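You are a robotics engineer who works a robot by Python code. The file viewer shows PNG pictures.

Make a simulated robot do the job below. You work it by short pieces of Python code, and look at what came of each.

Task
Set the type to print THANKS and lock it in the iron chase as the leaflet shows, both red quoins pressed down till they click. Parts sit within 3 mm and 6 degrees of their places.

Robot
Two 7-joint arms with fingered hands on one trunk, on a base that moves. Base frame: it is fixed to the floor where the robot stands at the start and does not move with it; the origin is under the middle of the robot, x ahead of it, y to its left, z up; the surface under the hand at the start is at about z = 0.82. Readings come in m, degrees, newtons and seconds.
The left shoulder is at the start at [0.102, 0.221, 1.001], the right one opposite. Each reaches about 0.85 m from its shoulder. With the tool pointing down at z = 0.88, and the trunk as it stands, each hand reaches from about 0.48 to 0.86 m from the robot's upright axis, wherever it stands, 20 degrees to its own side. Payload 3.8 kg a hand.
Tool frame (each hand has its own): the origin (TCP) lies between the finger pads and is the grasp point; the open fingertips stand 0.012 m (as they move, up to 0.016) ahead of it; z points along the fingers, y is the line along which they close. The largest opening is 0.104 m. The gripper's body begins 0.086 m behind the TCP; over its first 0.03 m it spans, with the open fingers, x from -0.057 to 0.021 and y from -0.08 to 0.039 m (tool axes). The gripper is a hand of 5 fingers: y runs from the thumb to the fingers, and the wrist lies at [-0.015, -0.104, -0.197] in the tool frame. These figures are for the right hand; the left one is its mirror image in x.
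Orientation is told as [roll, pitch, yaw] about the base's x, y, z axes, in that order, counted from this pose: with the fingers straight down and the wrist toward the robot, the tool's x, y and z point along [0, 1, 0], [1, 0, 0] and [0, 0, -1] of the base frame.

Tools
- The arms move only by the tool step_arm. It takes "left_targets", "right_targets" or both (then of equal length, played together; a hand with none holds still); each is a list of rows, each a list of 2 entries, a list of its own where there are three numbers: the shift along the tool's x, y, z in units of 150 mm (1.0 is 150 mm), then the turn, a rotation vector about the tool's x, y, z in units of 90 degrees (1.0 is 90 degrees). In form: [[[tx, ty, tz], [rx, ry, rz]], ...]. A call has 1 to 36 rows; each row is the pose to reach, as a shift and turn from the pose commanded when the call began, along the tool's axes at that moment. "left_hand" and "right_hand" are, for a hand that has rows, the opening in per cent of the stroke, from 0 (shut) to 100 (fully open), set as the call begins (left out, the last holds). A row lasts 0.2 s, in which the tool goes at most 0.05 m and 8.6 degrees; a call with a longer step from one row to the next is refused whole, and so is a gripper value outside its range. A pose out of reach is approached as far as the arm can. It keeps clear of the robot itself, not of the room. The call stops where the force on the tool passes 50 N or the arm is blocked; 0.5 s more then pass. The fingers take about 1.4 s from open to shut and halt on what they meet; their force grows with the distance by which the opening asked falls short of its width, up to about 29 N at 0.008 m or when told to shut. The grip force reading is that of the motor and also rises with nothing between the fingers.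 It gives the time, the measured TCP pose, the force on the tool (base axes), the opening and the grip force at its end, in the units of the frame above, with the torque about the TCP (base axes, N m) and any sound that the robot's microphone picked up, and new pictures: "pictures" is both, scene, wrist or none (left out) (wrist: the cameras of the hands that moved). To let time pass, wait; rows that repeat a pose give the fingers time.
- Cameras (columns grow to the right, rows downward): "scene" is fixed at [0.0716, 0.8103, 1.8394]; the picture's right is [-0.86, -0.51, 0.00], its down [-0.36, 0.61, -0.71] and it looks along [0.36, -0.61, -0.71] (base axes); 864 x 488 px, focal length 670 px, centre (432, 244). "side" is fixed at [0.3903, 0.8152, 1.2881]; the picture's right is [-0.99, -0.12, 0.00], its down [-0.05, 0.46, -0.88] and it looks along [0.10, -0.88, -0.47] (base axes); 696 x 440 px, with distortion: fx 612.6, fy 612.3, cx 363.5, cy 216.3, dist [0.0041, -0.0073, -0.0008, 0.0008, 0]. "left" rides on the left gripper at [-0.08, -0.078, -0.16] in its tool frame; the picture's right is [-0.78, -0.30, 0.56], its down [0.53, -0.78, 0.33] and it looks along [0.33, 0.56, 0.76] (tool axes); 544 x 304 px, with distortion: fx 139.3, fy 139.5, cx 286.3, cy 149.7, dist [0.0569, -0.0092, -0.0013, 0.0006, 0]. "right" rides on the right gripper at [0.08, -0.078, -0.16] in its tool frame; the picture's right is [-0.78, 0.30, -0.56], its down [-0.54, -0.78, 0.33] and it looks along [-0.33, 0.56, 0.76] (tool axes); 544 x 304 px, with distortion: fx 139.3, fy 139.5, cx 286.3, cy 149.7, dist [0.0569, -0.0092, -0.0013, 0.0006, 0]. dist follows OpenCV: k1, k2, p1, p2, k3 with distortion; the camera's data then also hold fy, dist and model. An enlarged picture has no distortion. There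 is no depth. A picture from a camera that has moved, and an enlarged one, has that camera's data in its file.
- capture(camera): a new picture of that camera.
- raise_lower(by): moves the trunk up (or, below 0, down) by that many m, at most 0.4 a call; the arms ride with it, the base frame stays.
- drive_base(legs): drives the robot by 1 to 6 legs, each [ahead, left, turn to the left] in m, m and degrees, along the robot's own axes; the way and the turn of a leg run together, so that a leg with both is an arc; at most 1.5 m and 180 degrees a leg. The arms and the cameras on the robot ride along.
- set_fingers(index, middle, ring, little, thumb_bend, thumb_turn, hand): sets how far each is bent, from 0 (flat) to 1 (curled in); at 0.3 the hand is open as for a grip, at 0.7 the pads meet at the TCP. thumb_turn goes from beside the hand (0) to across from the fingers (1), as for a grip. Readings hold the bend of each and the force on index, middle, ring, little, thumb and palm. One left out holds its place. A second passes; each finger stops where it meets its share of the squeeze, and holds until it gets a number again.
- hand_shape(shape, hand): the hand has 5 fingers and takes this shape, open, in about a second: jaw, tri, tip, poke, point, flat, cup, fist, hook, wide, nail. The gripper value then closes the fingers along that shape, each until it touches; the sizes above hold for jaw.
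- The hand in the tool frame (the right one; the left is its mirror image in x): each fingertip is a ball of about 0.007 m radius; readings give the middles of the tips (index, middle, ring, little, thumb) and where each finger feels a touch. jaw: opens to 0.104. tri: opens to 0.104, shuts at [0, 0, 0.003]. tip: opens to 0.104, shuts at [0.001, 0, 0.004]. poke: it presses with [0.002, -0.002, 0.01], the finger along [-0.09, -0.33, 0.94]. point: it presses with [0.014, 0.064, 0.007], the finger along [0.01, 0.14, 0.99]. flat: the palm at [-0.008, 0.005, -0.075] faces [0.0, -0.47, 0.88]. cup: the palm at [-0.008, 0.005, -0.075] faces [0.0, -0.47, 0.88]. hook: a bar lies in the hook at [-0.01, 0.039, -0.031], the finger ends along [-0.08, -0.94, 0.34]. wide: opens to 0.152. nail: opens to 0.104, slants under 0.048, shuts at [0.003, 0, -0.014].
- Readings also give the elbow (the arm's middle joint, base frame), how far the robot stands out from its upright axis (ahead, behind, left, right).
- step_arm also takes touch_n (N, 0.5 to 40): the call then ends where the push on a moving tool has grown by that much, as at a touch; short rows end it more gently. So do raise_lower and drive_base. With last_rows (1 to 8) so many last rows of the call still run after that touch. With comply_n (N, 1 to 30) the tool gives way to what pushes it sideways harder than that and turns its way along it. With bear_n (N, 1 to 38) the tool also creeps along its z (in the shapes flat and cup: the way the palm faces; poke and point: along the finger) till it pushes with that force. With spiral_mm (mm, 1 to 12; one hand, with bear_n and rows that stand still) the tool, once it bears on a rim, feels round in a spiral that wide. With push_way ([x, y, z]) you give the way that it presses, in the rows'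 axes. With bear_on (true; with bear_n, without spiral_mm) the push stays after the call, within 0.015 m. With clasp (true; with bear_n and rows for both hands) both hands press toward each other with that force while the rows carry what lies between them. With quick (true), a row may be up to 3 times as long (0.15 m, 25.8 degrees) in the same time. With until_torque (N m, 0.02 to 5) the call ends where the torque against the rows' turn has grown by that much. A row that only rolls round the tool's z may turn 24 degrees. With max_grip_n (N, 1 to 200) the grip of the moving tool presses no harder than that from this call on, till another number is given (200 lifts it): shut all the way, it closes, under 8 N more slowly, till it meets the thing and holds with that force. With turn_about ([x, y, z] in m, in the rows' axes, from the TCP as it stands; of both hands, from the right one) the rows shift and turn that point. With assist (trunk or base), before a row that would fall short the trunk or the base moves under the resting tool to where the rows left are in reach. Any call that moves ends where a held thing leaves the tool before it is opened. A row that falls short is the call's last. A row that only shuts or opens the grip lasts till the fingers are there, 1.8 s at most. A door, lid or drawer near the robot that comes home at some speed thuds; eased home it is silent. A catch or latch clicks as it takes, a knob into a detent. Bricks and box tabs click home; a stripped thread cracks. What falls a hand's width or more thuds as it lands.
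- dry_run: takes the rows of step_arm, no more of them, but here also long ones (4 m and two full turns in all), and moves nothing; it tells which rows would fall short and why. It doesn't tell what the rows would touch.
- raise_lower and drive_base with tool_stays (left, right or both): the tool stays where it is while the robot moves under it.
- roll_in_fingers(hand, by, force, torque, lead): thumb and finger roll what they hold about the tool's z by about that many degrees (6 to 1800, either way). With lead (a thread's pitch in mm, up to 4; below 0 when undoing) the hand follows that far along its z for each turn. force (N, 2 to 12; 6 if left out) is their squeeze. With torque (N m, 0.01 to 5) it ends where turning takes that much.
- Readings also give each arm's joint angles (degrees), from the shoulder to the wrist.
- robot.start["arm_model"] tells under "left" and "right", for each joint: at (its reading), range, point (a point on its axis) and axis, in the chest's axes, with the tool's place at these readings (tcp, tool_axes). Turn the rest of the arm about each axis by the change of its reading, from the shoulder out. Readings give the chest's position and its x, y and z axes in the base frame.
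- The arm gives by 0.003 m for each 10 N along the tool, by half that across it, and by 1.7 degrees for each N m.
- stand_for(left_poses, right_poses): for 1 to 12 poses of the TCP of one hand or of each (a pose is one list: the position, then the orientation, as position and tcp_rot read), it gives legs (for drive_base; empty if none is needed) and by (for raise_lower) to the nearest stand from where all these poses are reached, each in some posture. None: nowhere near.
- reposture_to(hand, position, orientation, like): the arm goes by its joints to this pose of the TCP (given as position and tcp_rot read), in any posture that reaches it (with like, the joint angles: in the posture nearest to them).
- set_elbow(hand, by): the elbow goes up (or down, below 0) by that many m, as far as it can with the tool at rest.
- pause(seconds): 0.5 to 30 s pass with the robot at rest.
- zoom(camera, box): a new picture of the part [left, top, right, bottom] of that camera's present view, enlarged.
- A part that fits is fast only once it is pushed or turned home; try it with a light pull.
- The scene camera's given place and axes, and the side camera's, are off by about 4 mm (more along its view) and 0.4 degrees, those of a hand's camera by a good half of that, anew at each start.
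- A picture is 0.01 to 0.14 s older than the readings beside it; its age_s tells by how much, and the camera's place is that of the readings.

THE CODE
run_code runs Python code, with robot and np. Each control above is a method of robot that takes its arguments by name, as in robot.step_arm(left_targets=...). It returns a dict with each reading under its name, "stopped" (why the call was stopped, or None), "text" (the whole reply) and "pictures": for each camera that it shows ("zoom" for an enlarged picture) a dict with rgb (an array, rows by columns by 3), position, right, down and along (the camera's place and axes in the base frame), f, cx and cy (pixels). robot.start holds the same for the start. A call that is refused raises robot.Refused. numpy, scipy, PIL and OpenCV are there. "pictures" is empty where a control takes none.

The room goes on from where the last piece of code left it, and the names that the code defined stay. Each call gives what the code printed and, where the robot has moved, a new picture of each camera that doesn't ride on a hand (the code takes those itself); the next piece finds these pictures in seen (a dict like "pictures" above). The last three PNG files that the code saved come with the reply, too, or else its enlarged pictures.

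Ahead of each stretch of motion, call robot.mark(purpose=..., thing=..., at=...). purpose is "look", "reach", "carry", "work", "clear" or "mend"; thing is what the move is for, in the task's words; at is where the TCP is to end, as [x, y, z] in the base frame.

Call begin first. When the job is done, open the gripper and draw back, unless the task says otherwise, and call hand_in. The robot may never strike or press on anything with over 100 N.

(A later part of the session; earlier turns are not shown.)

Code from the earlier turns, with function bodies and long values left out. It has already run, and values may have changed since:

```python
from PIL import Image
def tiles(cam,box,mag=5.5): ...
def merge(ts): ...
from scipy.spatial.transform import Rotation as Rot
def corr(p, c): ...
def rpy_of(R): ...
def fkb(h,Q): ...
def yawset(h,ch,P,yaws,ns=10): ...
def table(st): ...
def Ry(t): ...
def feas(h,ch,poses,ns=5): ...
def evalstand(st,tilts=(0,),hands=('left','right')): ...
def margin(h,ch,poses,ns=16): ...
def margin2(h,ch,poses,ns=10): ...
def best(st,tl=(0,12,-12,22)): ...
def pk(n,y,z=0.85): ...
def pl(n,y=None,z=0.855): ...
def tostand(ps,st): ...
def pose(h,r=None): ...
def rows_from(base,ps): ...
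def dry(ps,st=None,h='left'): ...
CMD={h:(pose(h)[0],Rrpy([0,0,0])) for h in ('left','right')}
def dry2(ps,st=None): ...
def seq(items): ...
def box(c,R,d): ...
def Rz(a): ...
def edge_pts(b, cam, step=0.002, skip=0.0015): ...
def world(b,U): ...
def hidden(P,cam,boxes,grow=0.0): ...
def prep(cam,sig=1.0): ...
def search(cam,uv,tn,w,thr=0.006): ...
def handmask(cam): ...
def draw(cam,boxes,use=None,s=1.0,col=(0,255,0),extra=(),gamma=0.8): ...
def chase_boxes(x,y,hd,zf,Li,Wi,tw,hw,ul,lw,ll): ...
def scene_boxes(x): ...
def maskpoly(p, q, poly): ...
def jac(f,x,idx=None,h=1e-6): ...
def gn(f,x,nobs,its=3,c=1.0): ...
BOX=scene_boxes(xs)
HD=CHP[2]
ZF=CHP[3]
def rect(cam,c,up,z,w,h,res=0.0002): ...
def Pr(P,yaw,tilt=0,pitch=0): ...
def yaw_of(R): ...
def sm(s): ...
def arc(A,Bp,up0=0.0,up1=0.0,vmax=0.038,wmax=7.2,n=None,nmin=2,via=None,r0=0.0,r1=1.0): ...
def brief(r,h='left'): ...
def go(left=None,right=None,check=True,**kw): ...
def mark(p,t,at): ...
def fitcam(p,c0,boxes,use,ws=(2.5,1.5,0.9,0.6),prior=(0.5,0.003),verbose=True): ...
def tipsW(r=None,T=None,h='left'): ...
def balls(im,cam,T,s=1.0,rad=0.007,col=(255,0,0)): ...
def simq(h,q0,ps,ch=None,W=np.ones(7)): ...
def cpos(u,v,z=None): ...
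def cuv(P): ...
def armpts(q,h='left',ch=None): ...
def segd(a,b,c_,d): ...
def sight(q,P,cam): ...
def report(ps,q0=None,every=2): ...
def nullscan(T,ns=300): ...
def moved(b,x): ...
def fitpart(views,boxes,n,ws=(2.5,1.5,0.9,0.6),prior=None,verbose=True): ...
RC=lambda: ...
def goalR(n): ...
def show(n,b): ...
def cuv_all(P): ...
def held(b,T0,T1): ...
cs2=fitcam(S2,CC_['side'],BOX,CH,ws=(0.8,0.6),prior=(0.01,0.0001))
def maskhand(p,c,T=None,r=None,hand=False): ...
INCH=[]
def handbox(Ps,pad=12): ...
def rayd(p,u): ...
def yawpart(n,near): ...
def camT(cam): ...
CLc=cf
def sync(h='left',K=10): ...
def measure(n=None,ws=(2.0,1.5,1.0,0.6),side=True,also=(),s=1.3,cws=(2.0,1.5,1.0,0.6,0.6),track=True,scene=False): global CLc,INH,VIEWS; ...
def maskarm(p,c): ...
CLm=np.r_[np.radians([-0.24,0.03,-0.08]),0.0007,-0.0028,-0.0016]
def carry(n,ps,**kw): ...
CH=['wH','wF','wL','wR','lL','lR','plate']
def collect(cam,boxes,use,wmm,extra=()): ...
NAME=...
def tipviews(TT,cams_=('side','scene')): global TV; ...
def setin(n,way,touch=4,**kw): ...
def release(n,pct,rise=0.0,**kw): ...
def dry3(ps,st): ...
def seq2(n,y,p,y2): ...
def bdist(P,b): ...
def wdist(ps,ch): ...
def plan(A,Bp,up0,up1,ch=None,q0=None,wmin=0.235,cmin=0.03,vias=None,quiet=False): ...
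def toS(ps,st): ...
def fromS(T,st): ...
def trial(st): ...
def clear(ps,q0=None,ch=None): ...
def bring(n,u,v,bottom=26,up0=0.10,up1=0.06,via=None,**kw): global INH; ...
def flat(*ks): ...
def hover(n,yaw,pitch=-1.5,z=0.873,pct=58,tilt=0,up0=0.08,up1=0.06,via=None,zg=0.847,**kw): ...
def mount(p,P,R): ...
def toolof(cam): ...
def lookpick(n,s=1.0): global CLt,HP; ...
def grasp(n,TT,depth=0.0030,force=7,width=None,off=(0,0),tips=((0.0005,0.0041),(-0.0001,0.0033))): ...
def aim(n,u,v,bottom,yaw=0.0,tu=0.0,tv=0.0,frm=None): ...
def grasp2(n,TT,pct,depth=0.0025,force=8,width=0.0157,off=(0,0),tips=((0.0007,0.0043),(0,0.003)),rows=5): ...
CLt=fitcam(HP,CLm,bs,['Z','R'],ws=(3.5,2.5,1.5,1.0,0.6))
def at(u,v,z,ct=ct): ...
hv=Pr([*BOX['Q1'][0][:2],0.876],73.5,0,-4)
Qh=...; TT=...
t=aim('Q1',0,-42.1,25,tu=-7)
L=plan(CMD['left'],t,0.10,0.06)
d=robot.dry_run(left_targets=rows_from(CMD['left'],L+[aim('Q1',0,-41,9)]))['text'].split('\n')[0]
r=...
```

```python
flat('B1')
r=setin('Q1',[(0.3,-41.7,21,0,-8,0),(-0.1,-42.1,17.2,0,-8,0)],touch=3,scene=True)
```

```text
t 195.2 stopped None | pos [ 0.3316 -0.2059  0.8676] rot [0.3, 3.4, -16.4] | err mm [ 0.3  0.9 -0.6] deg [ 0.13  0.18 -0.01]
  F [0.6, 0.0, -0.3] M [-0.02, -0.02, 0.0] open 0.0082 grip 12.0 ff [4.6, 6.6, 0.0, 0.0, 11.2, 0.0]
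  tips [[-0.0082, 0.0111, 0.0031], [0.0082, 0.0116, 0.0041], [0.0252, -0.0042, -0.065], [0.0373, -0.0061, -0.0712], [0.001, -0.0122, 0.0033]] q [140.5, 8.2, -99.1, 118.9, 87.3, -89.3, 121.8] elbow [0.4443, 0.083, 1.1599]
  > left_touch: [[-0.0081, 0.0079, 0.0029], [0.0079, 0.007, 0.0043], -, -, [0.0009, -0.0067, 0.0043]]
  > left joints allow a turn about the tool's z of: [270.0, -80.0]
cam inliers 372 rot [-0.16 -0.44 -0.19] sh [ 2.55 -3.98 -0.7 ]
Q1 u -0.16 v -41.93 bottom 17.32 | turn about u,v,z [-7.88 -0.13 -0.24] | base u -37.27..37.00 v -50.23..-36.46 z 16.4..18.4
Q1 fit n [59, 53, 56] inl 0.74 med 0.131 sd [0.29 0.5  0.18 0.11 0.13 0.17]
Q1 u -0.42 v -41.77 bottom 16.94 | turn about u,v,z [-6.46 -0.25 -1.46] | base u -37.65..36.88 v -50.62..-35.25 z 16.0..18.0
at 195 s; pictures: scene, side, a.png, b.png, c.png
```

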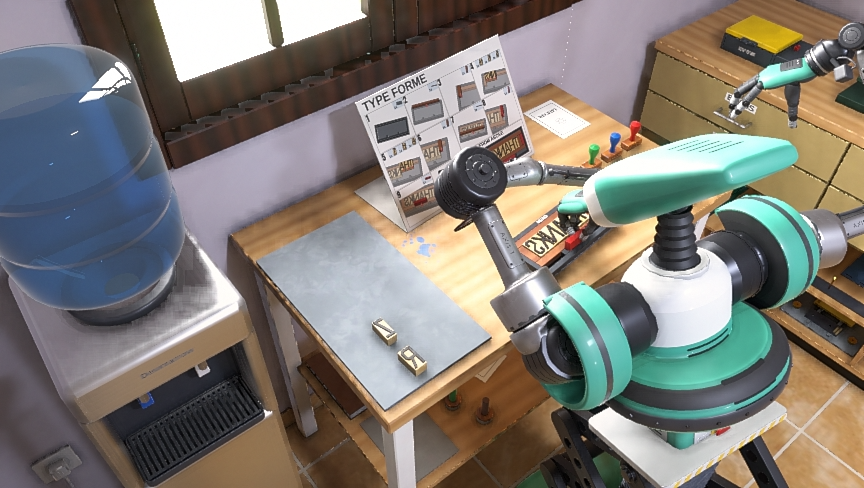

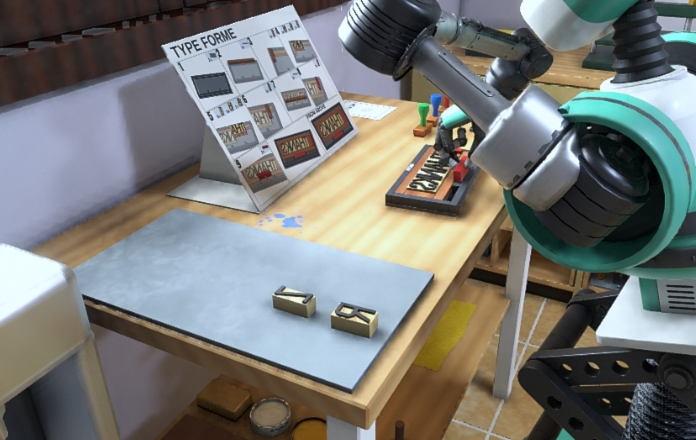

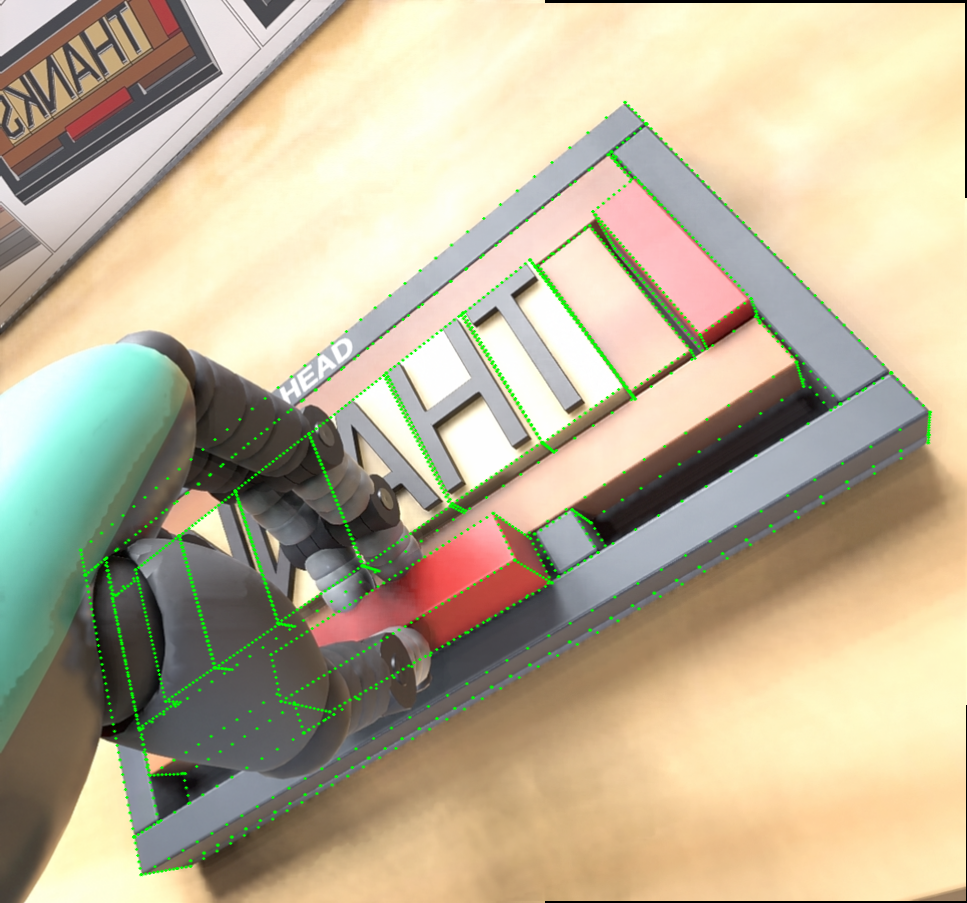

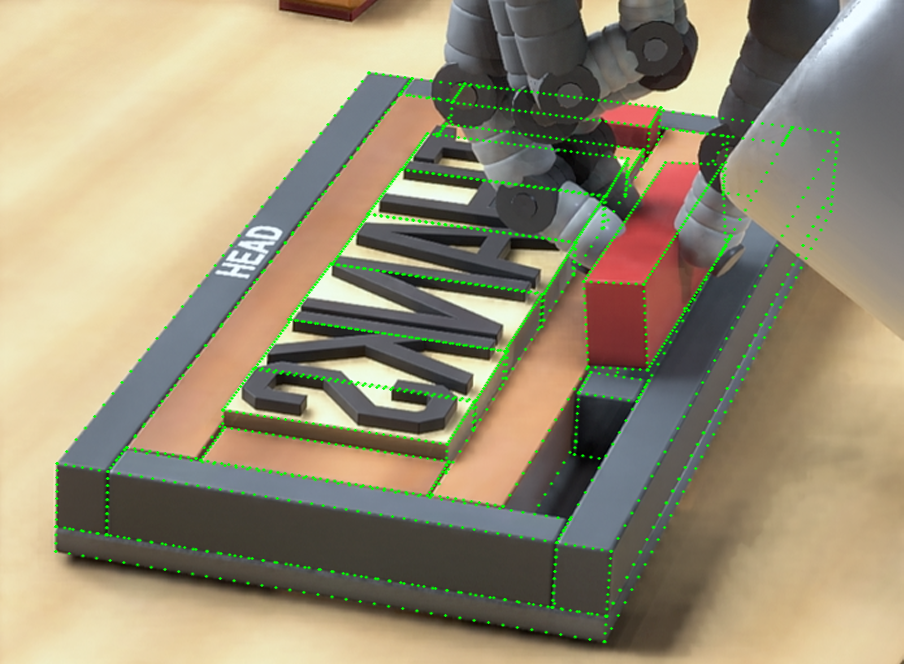

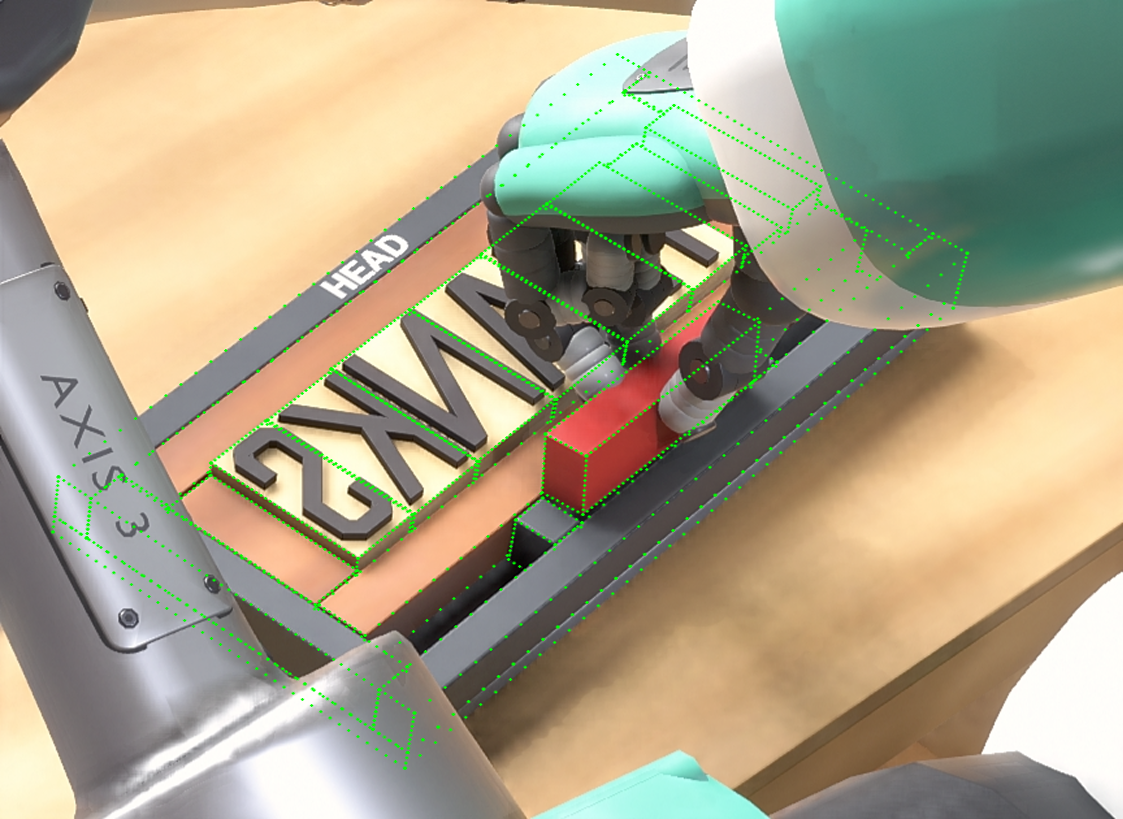

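```python
measure('Q1',ws=(1.5,1.0,0.6,0.6),scene=True,track=False)
bs={k:BOX[k] for k in CH+INCH+['Q1']}
Hh=merge(tiles('left',handbox([cpos(u,v,z) for u in (-45,55) for v in (-60,-20) for z in (ZF+0.015,ZF+0.045)],2),9)); prep(Hh)
Image.fromarray(draw(corr(Hh,CLc),bs,s=1.0)).save('a.png')
Ss=merge(tiles('side',[435,145,485,188],12)); prep(Ss); Image.fromarray(draw(corr(Ss,cs2),bs,s=1.3)).save('b.png')
```

```text
cam inliers 370 rot [-0.18 -0.39 -0.19] sh [ 2.33 -4.05 -0.69]
Q1 fit n [56, 53, 56] inl 0.75 med 0.124 sd [0.28 0.54 0.18 0.11 0.13 0.16]
Q1 u -0.43 v -41.79 bottom 16.97 | turn about u,v,z [-6.54 -0.29 -1.49] | base u -37.67..36.87 v -50.67..-35.26 z 16.0..18.1
at 195 s; pictures: c.png, a.png, b.png
```

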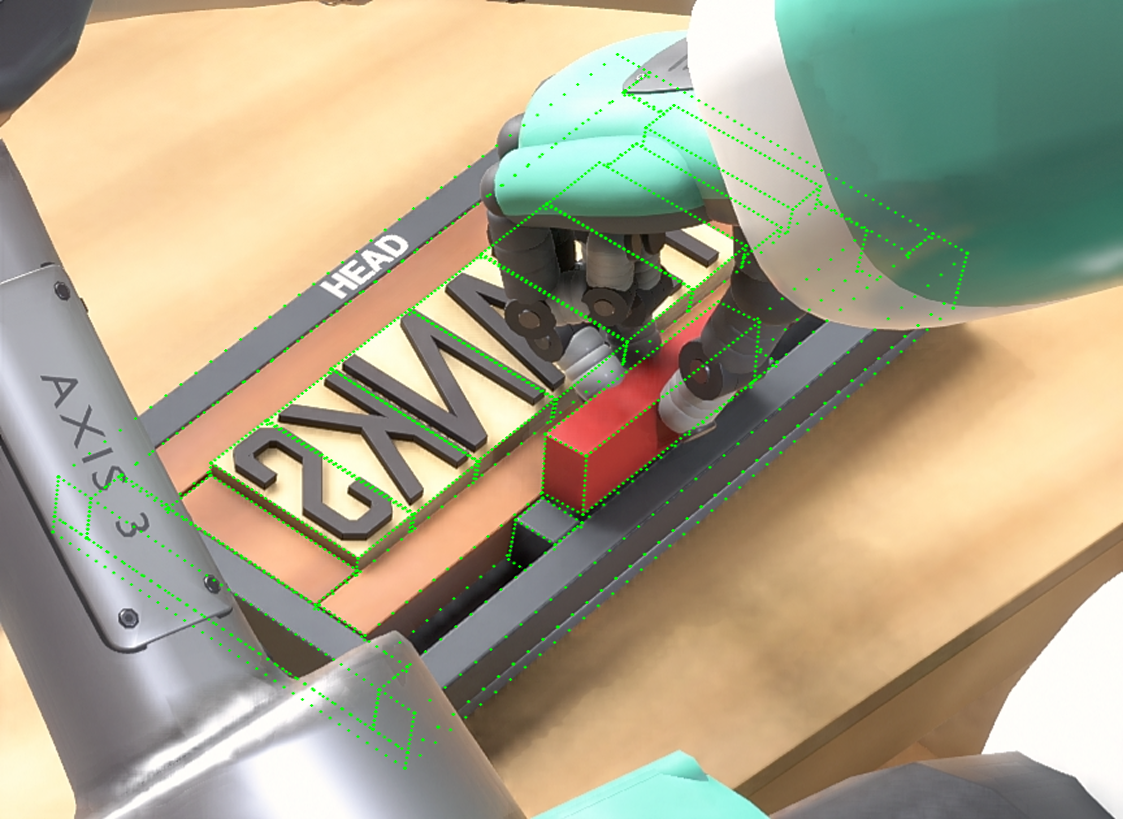

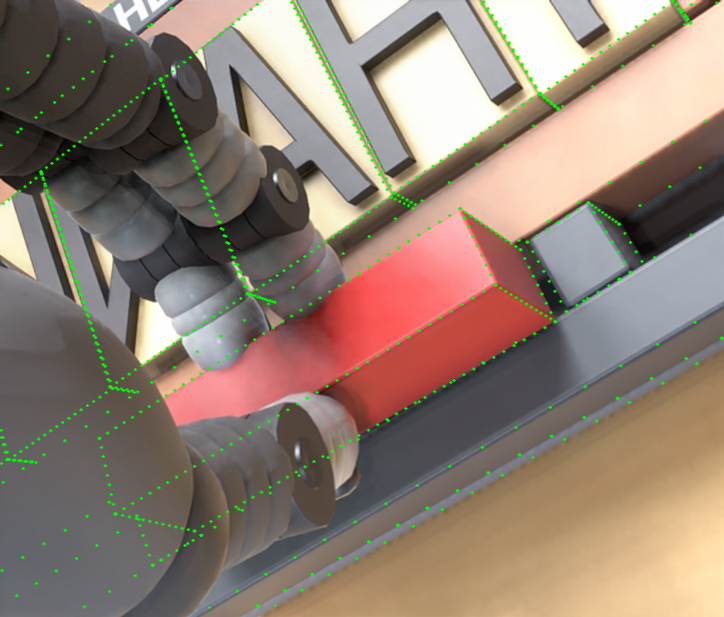

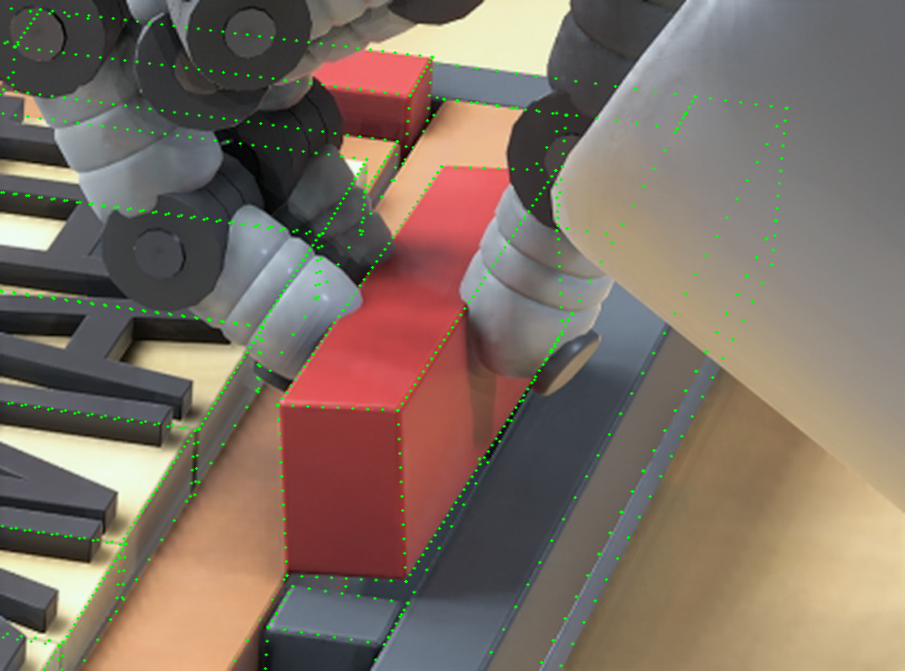

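```python
r=setin('Q1',[(0.1,-42.3,16.4,0.1,-8,0),(0.1,-42.3,14.8,0.1,-8,0),(0.1,-41.0,14.6,0.1,-8,0),(0.1,-39.6,14.4,0.1,-8,0),(0.1,-40.0,12.6,0.1,-5.5,0),(0.1,-40.7,10.6,0.1,-2.5,0),(0.1,-41.3,8.8,0.1,0,0)],touch=3,scene=True,also=['B1'],ws=(3,2,1.2,0.7))
```

```text
t 197.1 stopped None | pos [ 0.3318 -0.2069  0.8581] rot [0.5, -3.3, -14.8] | err mm [ 1.6  0.3 -1.8] deg [-0.15  0.08  0.  ]
  F [-1.2, 0.0, 0.3] M [0.0, 0.0, -0.01] open 0.0078 grip 11.5 ff [4.5, 6.2, 0.1, 0.1, 11.6, 0.1]
  tips [[-0.0082, 0.0111, 0.0031], [0.0082, 0.0116, 0.0041], [0.0252, -0.0042, -0.065], [0.0373, -0.0061, -0.0712], [0.001, -0.0122, 0.0033]] q [141.9, 3.8, -101.1, 120.1, 83.7, -91.9, 128.3] elbow [0.4293, 0.0622, 1.1644]
  > left_touch: [[-0.0082, 0.0068, 0.0035], [0.007, 0.0071, 0.0038], -, -, [0.0013, -0.0066, 0.0039]]
  > left joints allow a turn about the tool's z of: [280.0, -60.0]
cam inliers 365 rot [-0.29 -0.18 -0.08] sh [ 1.46 -2.65 -1.37]
Q1 u 0.30 v -40.85 bottom 8.36 | turn about u,v,z [-0.12 -0.19  0.04] | base u -36.78..37.44 v -47.70..-34.04 z 8.2..8.5
Q1 fit n [45, 46, 53] inl 0.82 med 0.11 sd [0.26 0.71 0.17 0.14 0.15 0.16]
Q1 u 0.35 v -41.11 bottom 8.13 | turn about u,v,z [-0.91 -0.3  -0.56] | base u -36.77..37.57 v -48.43..-34.11 z 7.8..8.4
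B1 fit n [50, 52, 24] inl 0.87 med 0.08 sd [0.1  0.11 0.06 0.13 0.19 0.24]
B1 u -0.05 v -26.05 bottom -0.03 | turn about u,v,z [-0.02 -0.02 -0.16] | base u -111.76..111.66 v -34.12..-17.99 z -0.1..0.0
at 197 s; pictures: scene, side, a.png, b.png, c.png
```

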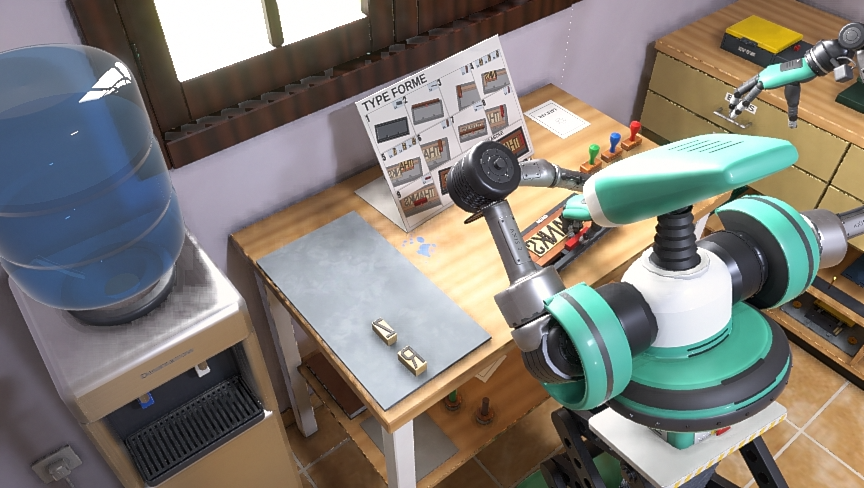

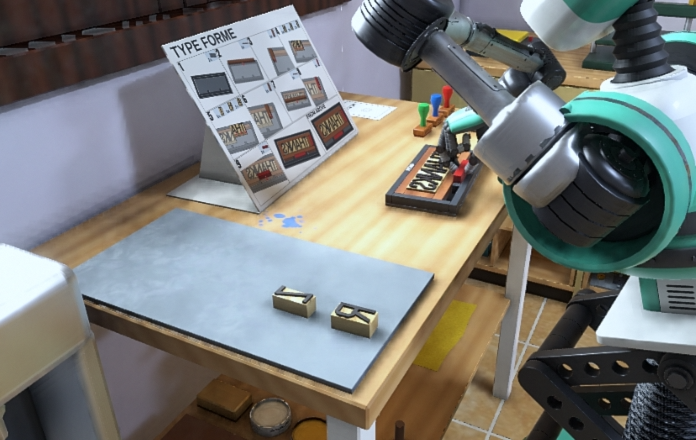

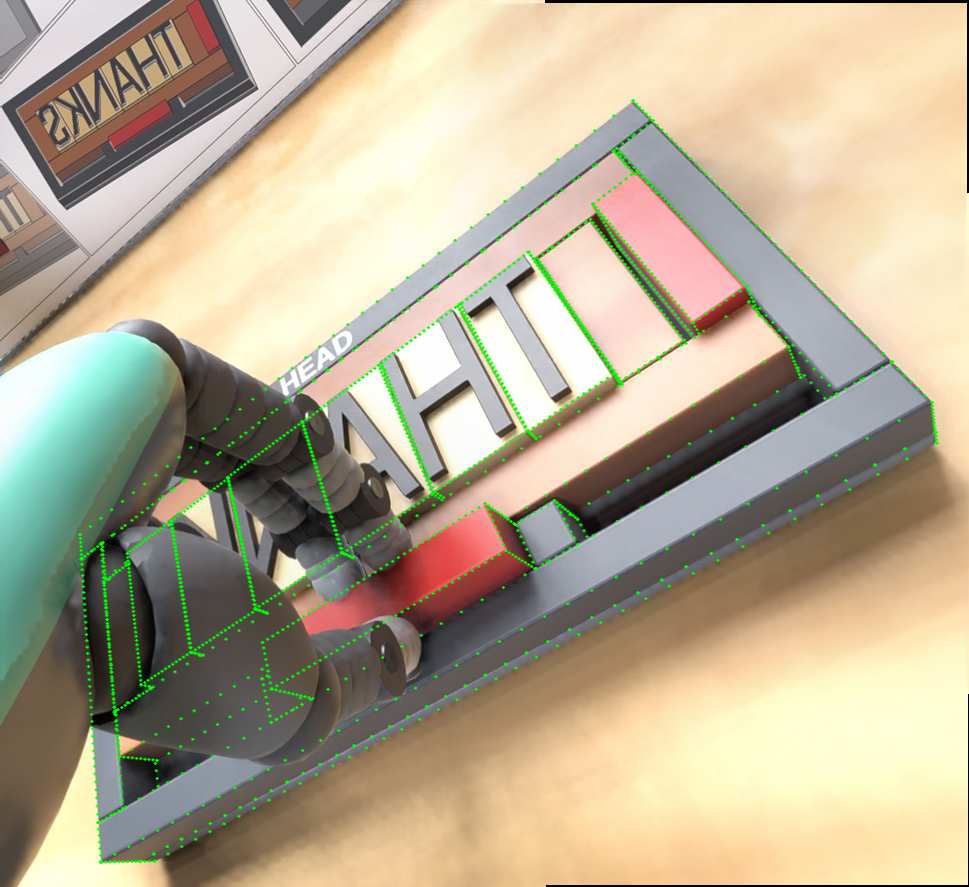

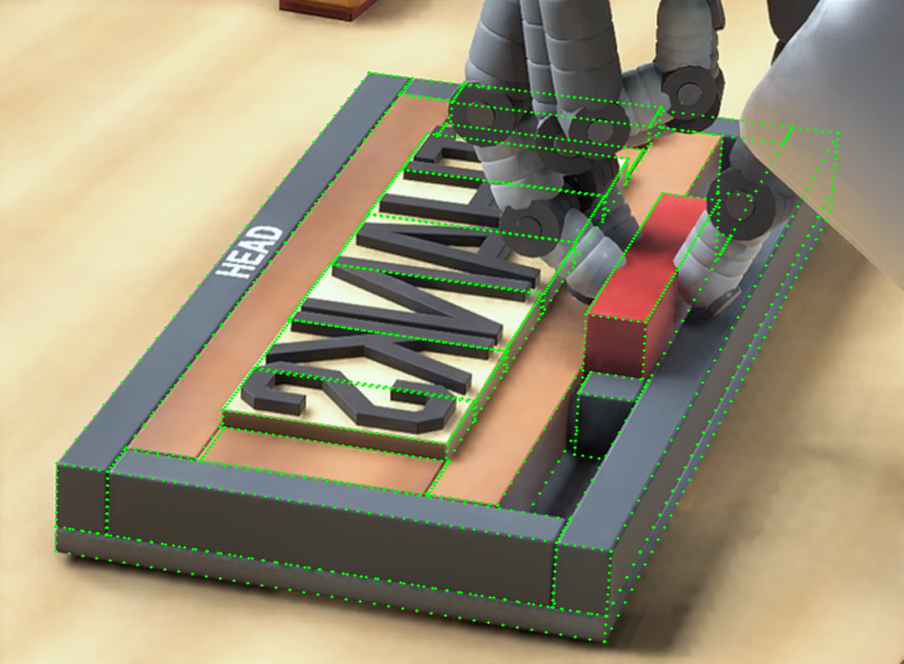

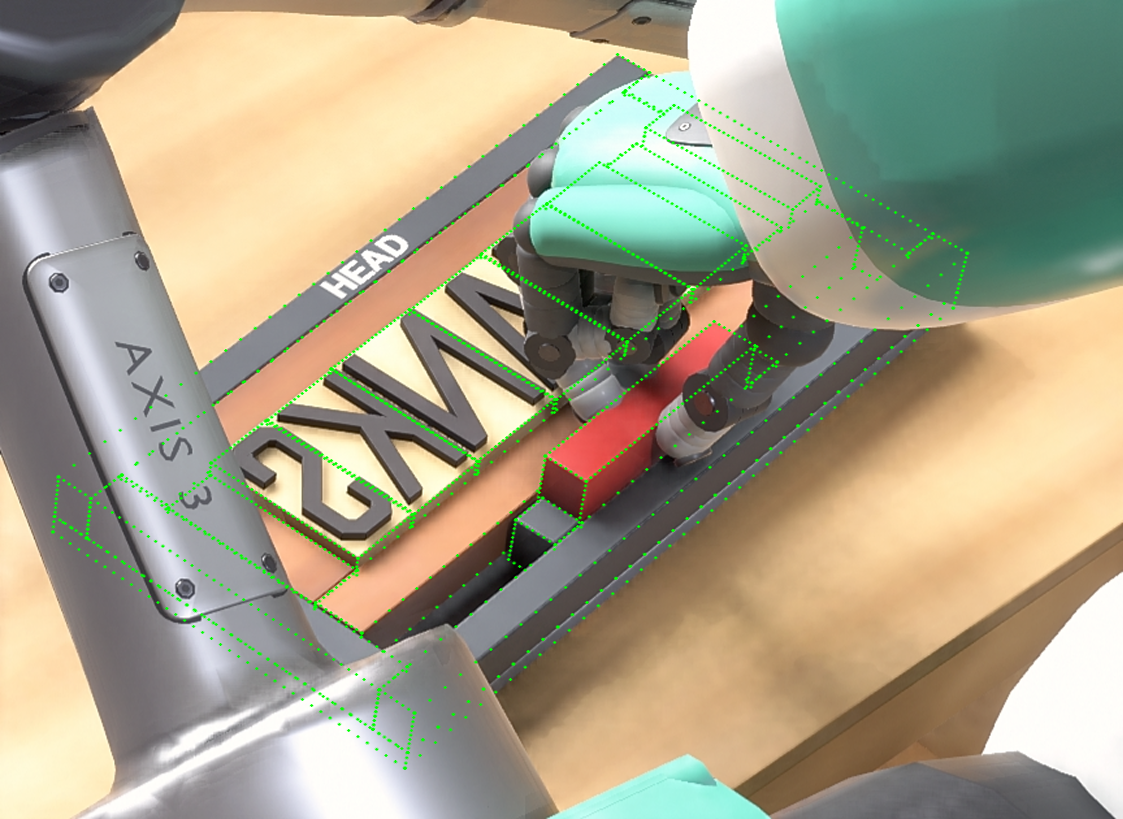

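```python
flat('B1')
mark('clear',NAME['Q1'],CMD['left'][0]); r=go([CMD['left']],left_hand=17)
b=BOX['Q1']; BOX['Q1']=box(cpos(0.3,-41.3,ZF+0.0103+0.001),RC(),b[2]); INH=None
measure('Q1',ws=(3,2,1.2,0.7),track=False,scene=True)
Pt,Rt=toolof(VIEWS[0]); print('true-cmd',((Pt-CMD['left'][0])*1000).round(1)); print([cuv(p).round(1) for p in tipsW(T=(Pt,Rt))[[0,1,4]]])
Ss=merge(tiles('side',[435,145,485,188],12)); prep(Ss); Image.fromarray(draw(corr(Ss,cs2),{k:BOX[k] for k in CH+INCH+['Q1']},s=1.3)).save('b.png')
```

```text
t 198.6 stopped None | pos [ 0.3321 -0.207   0.8583] rot [0.5, -3.3, -14.9] | err mm [ 1.9  0.2 -1.6] deg [-0.15  0.08 -0.1 ]
  F [-0.4, 0.0, -0.5] M [0.03, 0.03, 0.0] open 0.0193 grip 0.2 ff [0.1, 0.0, 0.0, 0.0, 0.0, 0.0]
  tips [[-0.0096, 0.0161, 0.0036], [0.0078, 0.016, 0.0046], [0.0254, -0.008, -0.0573], [0.0362, -0.0072, -0.0641], [-0.0001, -0.017, 0.0031]] q [141.9, 3.8, -101.1, 120.1, 83.7, -91.9, 128.2] elbow [0.4293, 0.0622, 1.1644]
  > left joints allow a turn about the tool's z of: [280.0, -60.0]
cam inliers 376 rot [-0.21 -0.32 -0.08] sh [ 2.04 -2.31 -1.36]
Q1 fit n [60, 75, 65] inl 0.76 med 0.13 sd [0.29 0.76 0.17 0.15 0.18 0.16]
Q1 u 0.84 v -41.86 bottom 0.74 | turn about u,v,z [-1.28 -0.47  0.04] | base u -36.18..38.04 v -48.92..-35.26 z 0.3..1.2
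true-cmd [ 2.4 -2.  -1. ]
[array([ 10.9, -24.5,  28.2]), array([ -6.5, -24.3,  27.5]), array([  1. , -57.4,  26.8])]
at 199 s; pictures: scene, side, a.png, c.png, b.png
```

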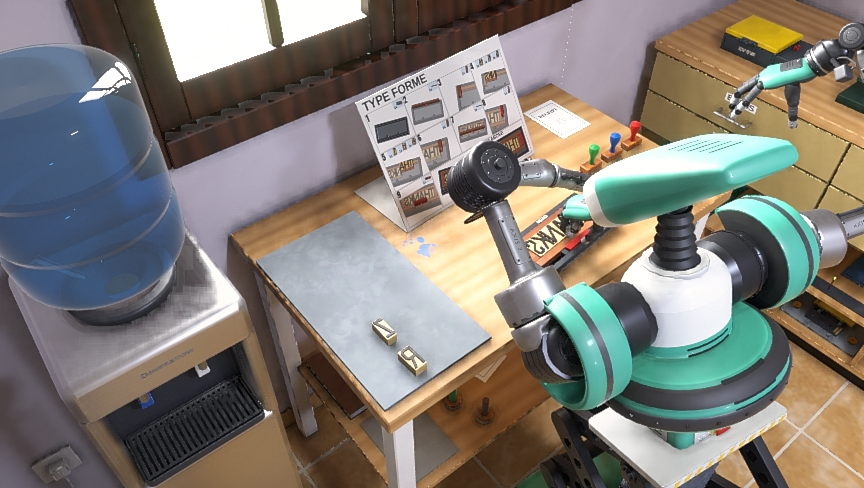

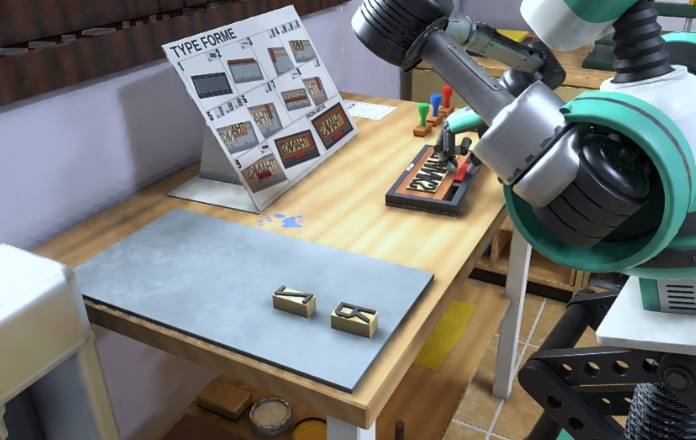

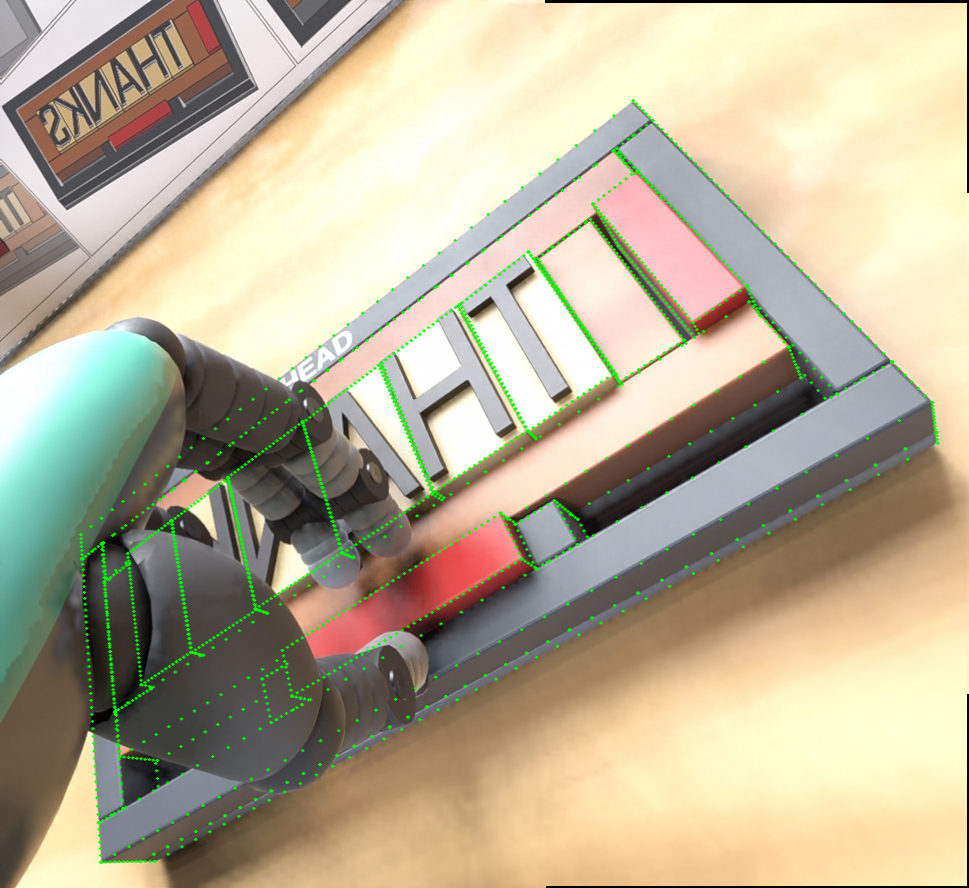

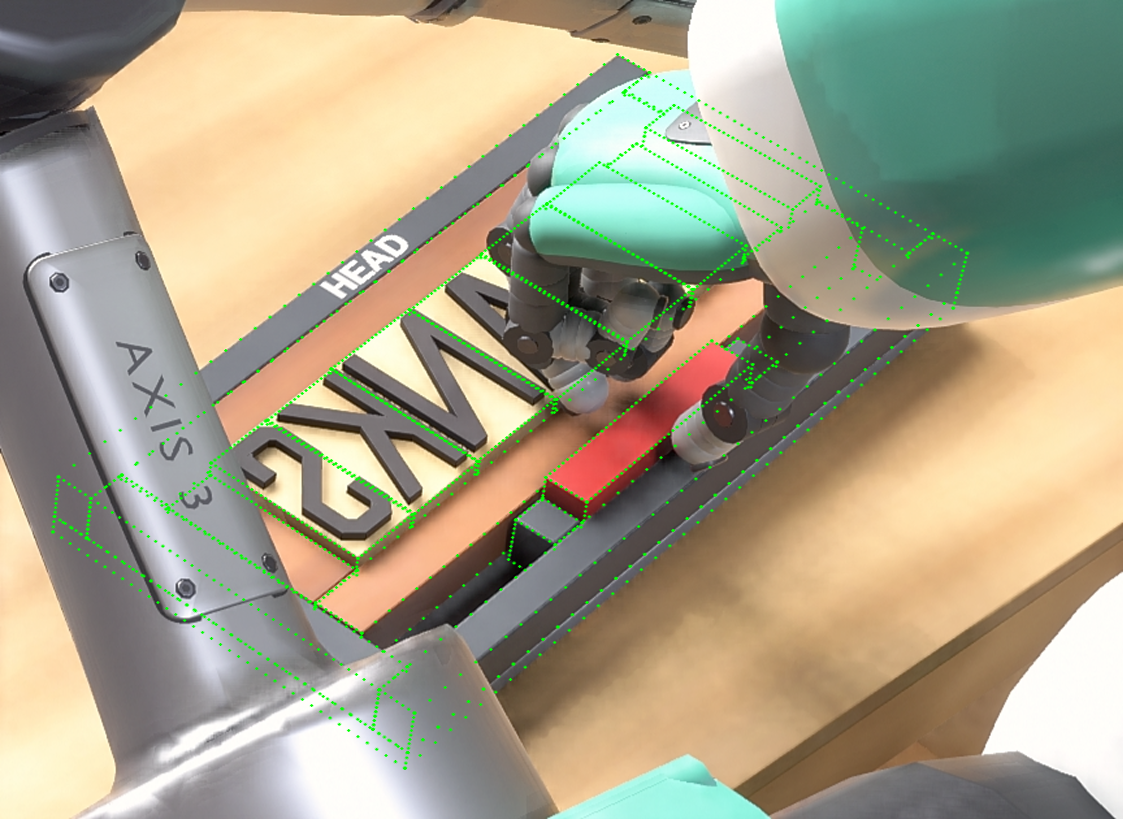

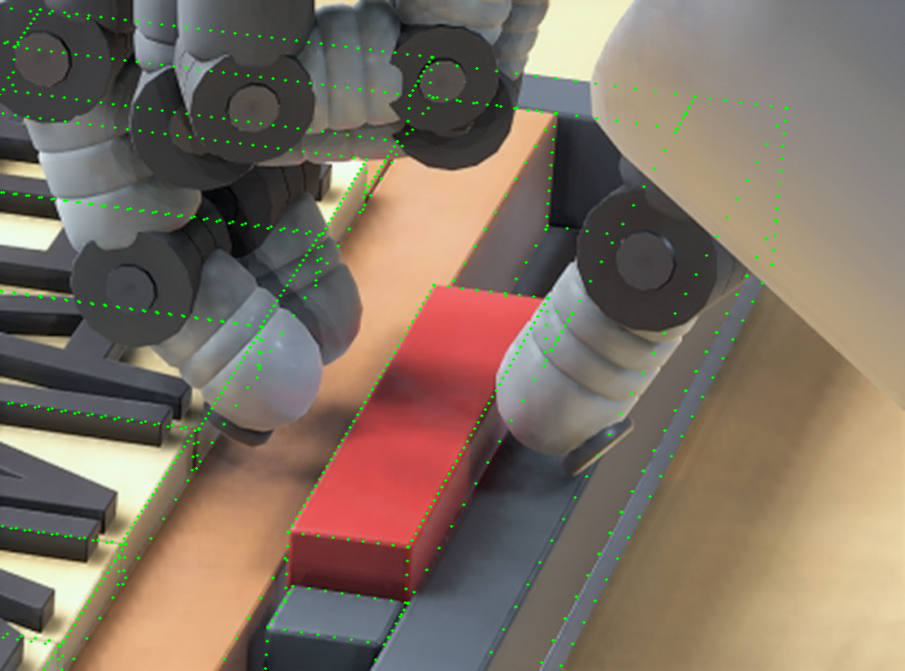

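```python
Pc,Rc=CMD['left']; ct=np.array([-0.001,0.017,0.0135])
def at(u,v,z): return (Pc+cpos(u,v,ZF+z/1000)-(Pt+Rt@ct),Rc)
u0,v0,z0=cuv(Pt+Rt@ct); print(u0,v0,z0)
ps=[at(u0,v0-0.5,z0+4.5),at(u0-0.5,v0-5,27),at(1,-36,27.5),at(0.8,-41.2,26),at(0.8,-41.5,24)]
mark('reach',NAME['Q1'],ps[-1][0]); r=go(ps,max_grip_n=200)
Ss=merge(tiles('side',[435,145,485,188],12)); prep(Ss); Image.fromarray(draw(corr(Ss,cs2),{k:BOX[k] for k in CH+INCH+['Q1']},s=1.3)).save('a.png')
if r is not None and not r['stopped']:
    ps=[at(0.8,-41.5,z) for z in (22,20.5,19,17.5,16,14.5,13,11.5,10)]
    mark('work',NAME['Q1'],at(0.8,-41.5,20.3)[0]); r=go(ps,touch_n=15)
    Ss=merge(tiles('side',[435,145,485,188],12)); prep(Ss); Image.fromarray(draw(corr(Ss,cs2),{k:BOX[k] for k in CH+INCH+['Q1']},s=1.3)).save('b.png')
```

```text
2.1387198219475234 -22.8543180005584 18.507079085284595
t 200.1 stopped None | pos [ 0.3117 -0.2018  0.8636] rot [0.5, -3.3, -14.9] | err mm [-0.7 -0.5 -1.8] deg [-0.15  0.08 -0.1 ]
  F [-0.3, -0.2, 0.3] M [-0.01, -0.01, 0.01] open 0.0193 grip 0.1 ff [0.0, 0.1, 0.0, 0.0, 0.0, 0.1]
  tips [[-0.0096, 0.0161, 0.0036], [0.0078, 0.016, 0.0046], [0.0249, -0.0071, -0.0548], [0.037, -0.0095, -0.0603], [-0.0001, -0.017, 0.0031]] q [143.0, 2.2, -99.3, 121.2, 86.0, -92.9, 130.7] elbow [0.4219, 0.0549, 1.1714]
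  > left joints allow a turn about the tool's z of: [280.0, -60.0]
t 202.5 stopped stopped in row 9 (left hand): the force on the tool changed by as much as was asked; the commanded pose now lies on the row's line, as far along as the tool got | pos [ 0.3127 -0.2019  0.8603] rot [0.2, -4.1, -14.8] | err mm [ 0.3 -0.6  8.9] deg [-0.64 -0.62 -0.02]
  F [0.2, -1.0, 3.6] M [-0.05, -0.06, -0.04] open 0.018 grip 0.2 ff [1.8, 0.9, 0.1, 0.0, 0.0, 0.0]
  tips [[-0.0081, 0.016, 0.0044], [0.0098, 0.016, 0.0046], [0.0249, -0.0071, -0.0548], [0.037, -0.0095, -0.0603], [-0.0001, -0.017, 0.0031]] q [142.7, 1.9, -99.8, 121.7, 84.9, -93.0, 131.7] elbow [0.4234, 0.0566, 1.1718]
  > left_touch: [[-0.0127, 0.0165, 0.0117], [0.013, 0.013, 0.0118], -, -, -]
  > left joints allow a turn about the tool's z of: [280.0, -60.0]
  > heard: snap
  > stopped in row 9 (left hand): the force on the tool changed by as much as was asked; the commanded pose now lies on the row's line, as far along as the tool got
at 202 s; pictures: scene, side, a.png, b.png
```

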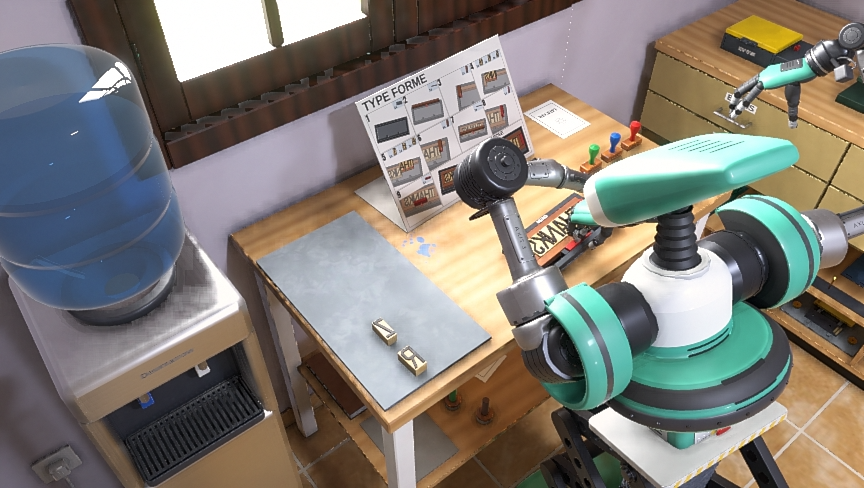

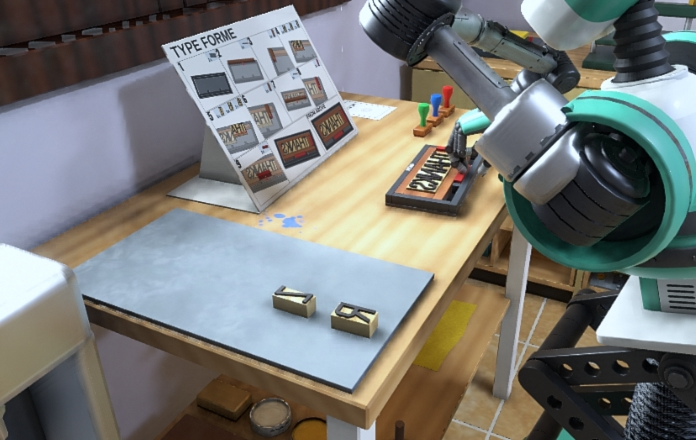

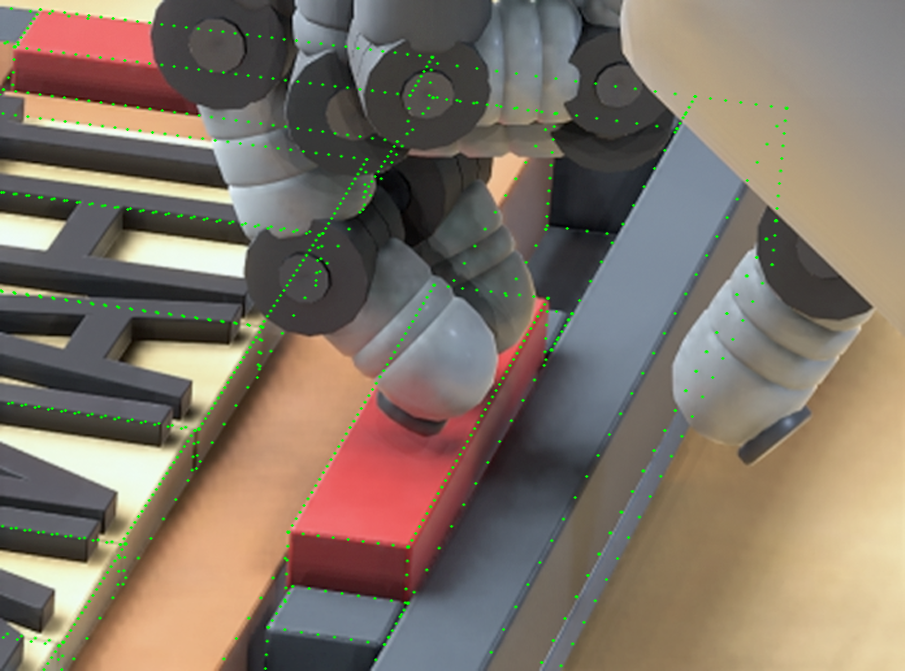

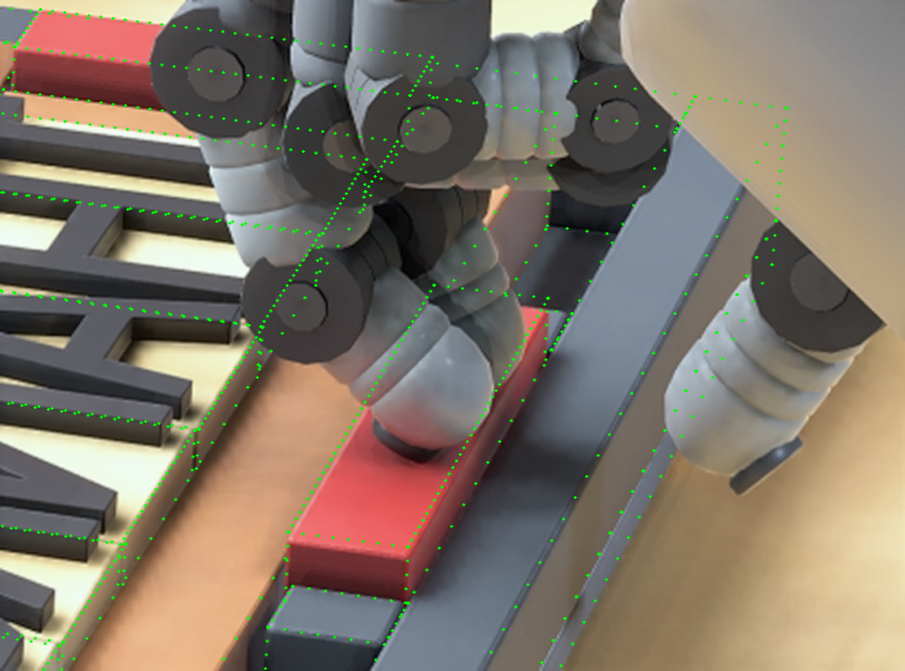

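```python
CMD['left']=sync(); INH=None
measure('Q1',ws=(2,1.2,0.7),track=False,scene=True)
INCH.append('Q1')
bs={k:BOX[k] for k in CH+INCH}
for k in ('F1','T','H','Q2'):
    b=fitpart(VIEWS,bs,k,ws=(1.2,0.8,0.6),prior=[0.002,0.002,0.05,0.003,0.003,0.0005]); show(k,b)
Lf=merge(tiles('side',[303,95,360,155],6)); Image.fromarray(Lf['rgb']).resize((Lf['rgb'].shape[1]*2,Lf['rgb'].shape[0]*2),Image.BICUBIC).save('b.png')
p=robot.capture(camera='left')['pictures']['left']; Image.fromarray(p['rgb']).resize((1088,608)).save('c.png')
```

```text
sync: shift [0.24 0.32 7.75] turn [-0.07 -0.04  0.01] rms 0.93 tip dev 0.0008
cam inliers 330 rot [-0.13 -0.22 -0.13] sh [ 1.16 -3.07 -2.16]
Q1 fit n [58, 43, 40] inl 0.79 med 0.086 sd [0.48 0.77 0.27 0.21 0.25 0.24]
Q1 u 0.38 v -42.13 bottom -0.38 | turn about u,v,z [-2.07 -0.63  0.02] | base u -36.61..37.60 v -49.32..-35.69 z -1.0..0.3
F1 fit n [23, 10] inl 1.0 med 0.033 sd [0.11 0.11 0.4  2.91 0.75 0.18]
F1 u 86.67 v 7.50 bottom -0.08 | turn about u,v,z [ 0. -0. -0.] | base u 77.92..95.41 v -17.69..32.69 z -0.1..-0.1
T fit n [16, 1] inl 0.94 med 0.03 sd [0.11 0.11 1.39 0.47 0.47 0.49]
T u 65.59 v 7.13 bottom -0.02 | turn about u,v,z [-0.   -0.    0.84] | base u 52.73..78.46 v -18.25..32.51 z -0.0..-0.0
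H fit n [11, 3, 1] inl 1.0 med 0.083 sd [0.11 0.11 1.17 0.84 2.91 0.49]
H u 38.11 v 7.77 bottom -0.13 | turn about u,v,z [ 0.   -0.    0.02] | base u 23.20..53.02 v -17.44..32.97 z -0.1..-0.1
Q2 fit n [44, 14] inl 0.71 med 0.093 sd [0.11 0.11 0.61 0.21 0.17 0.22]
Q2 u 105.21 v 7.40 bottom -0.29 | turn about u,v,z [-0.01  0.01  1.17] | base u 97.87..112.55 v -17.89..32.70 z -0.3..-0.3
at 202 s; pictures: scene, side, a.png, b.png, c.png
```

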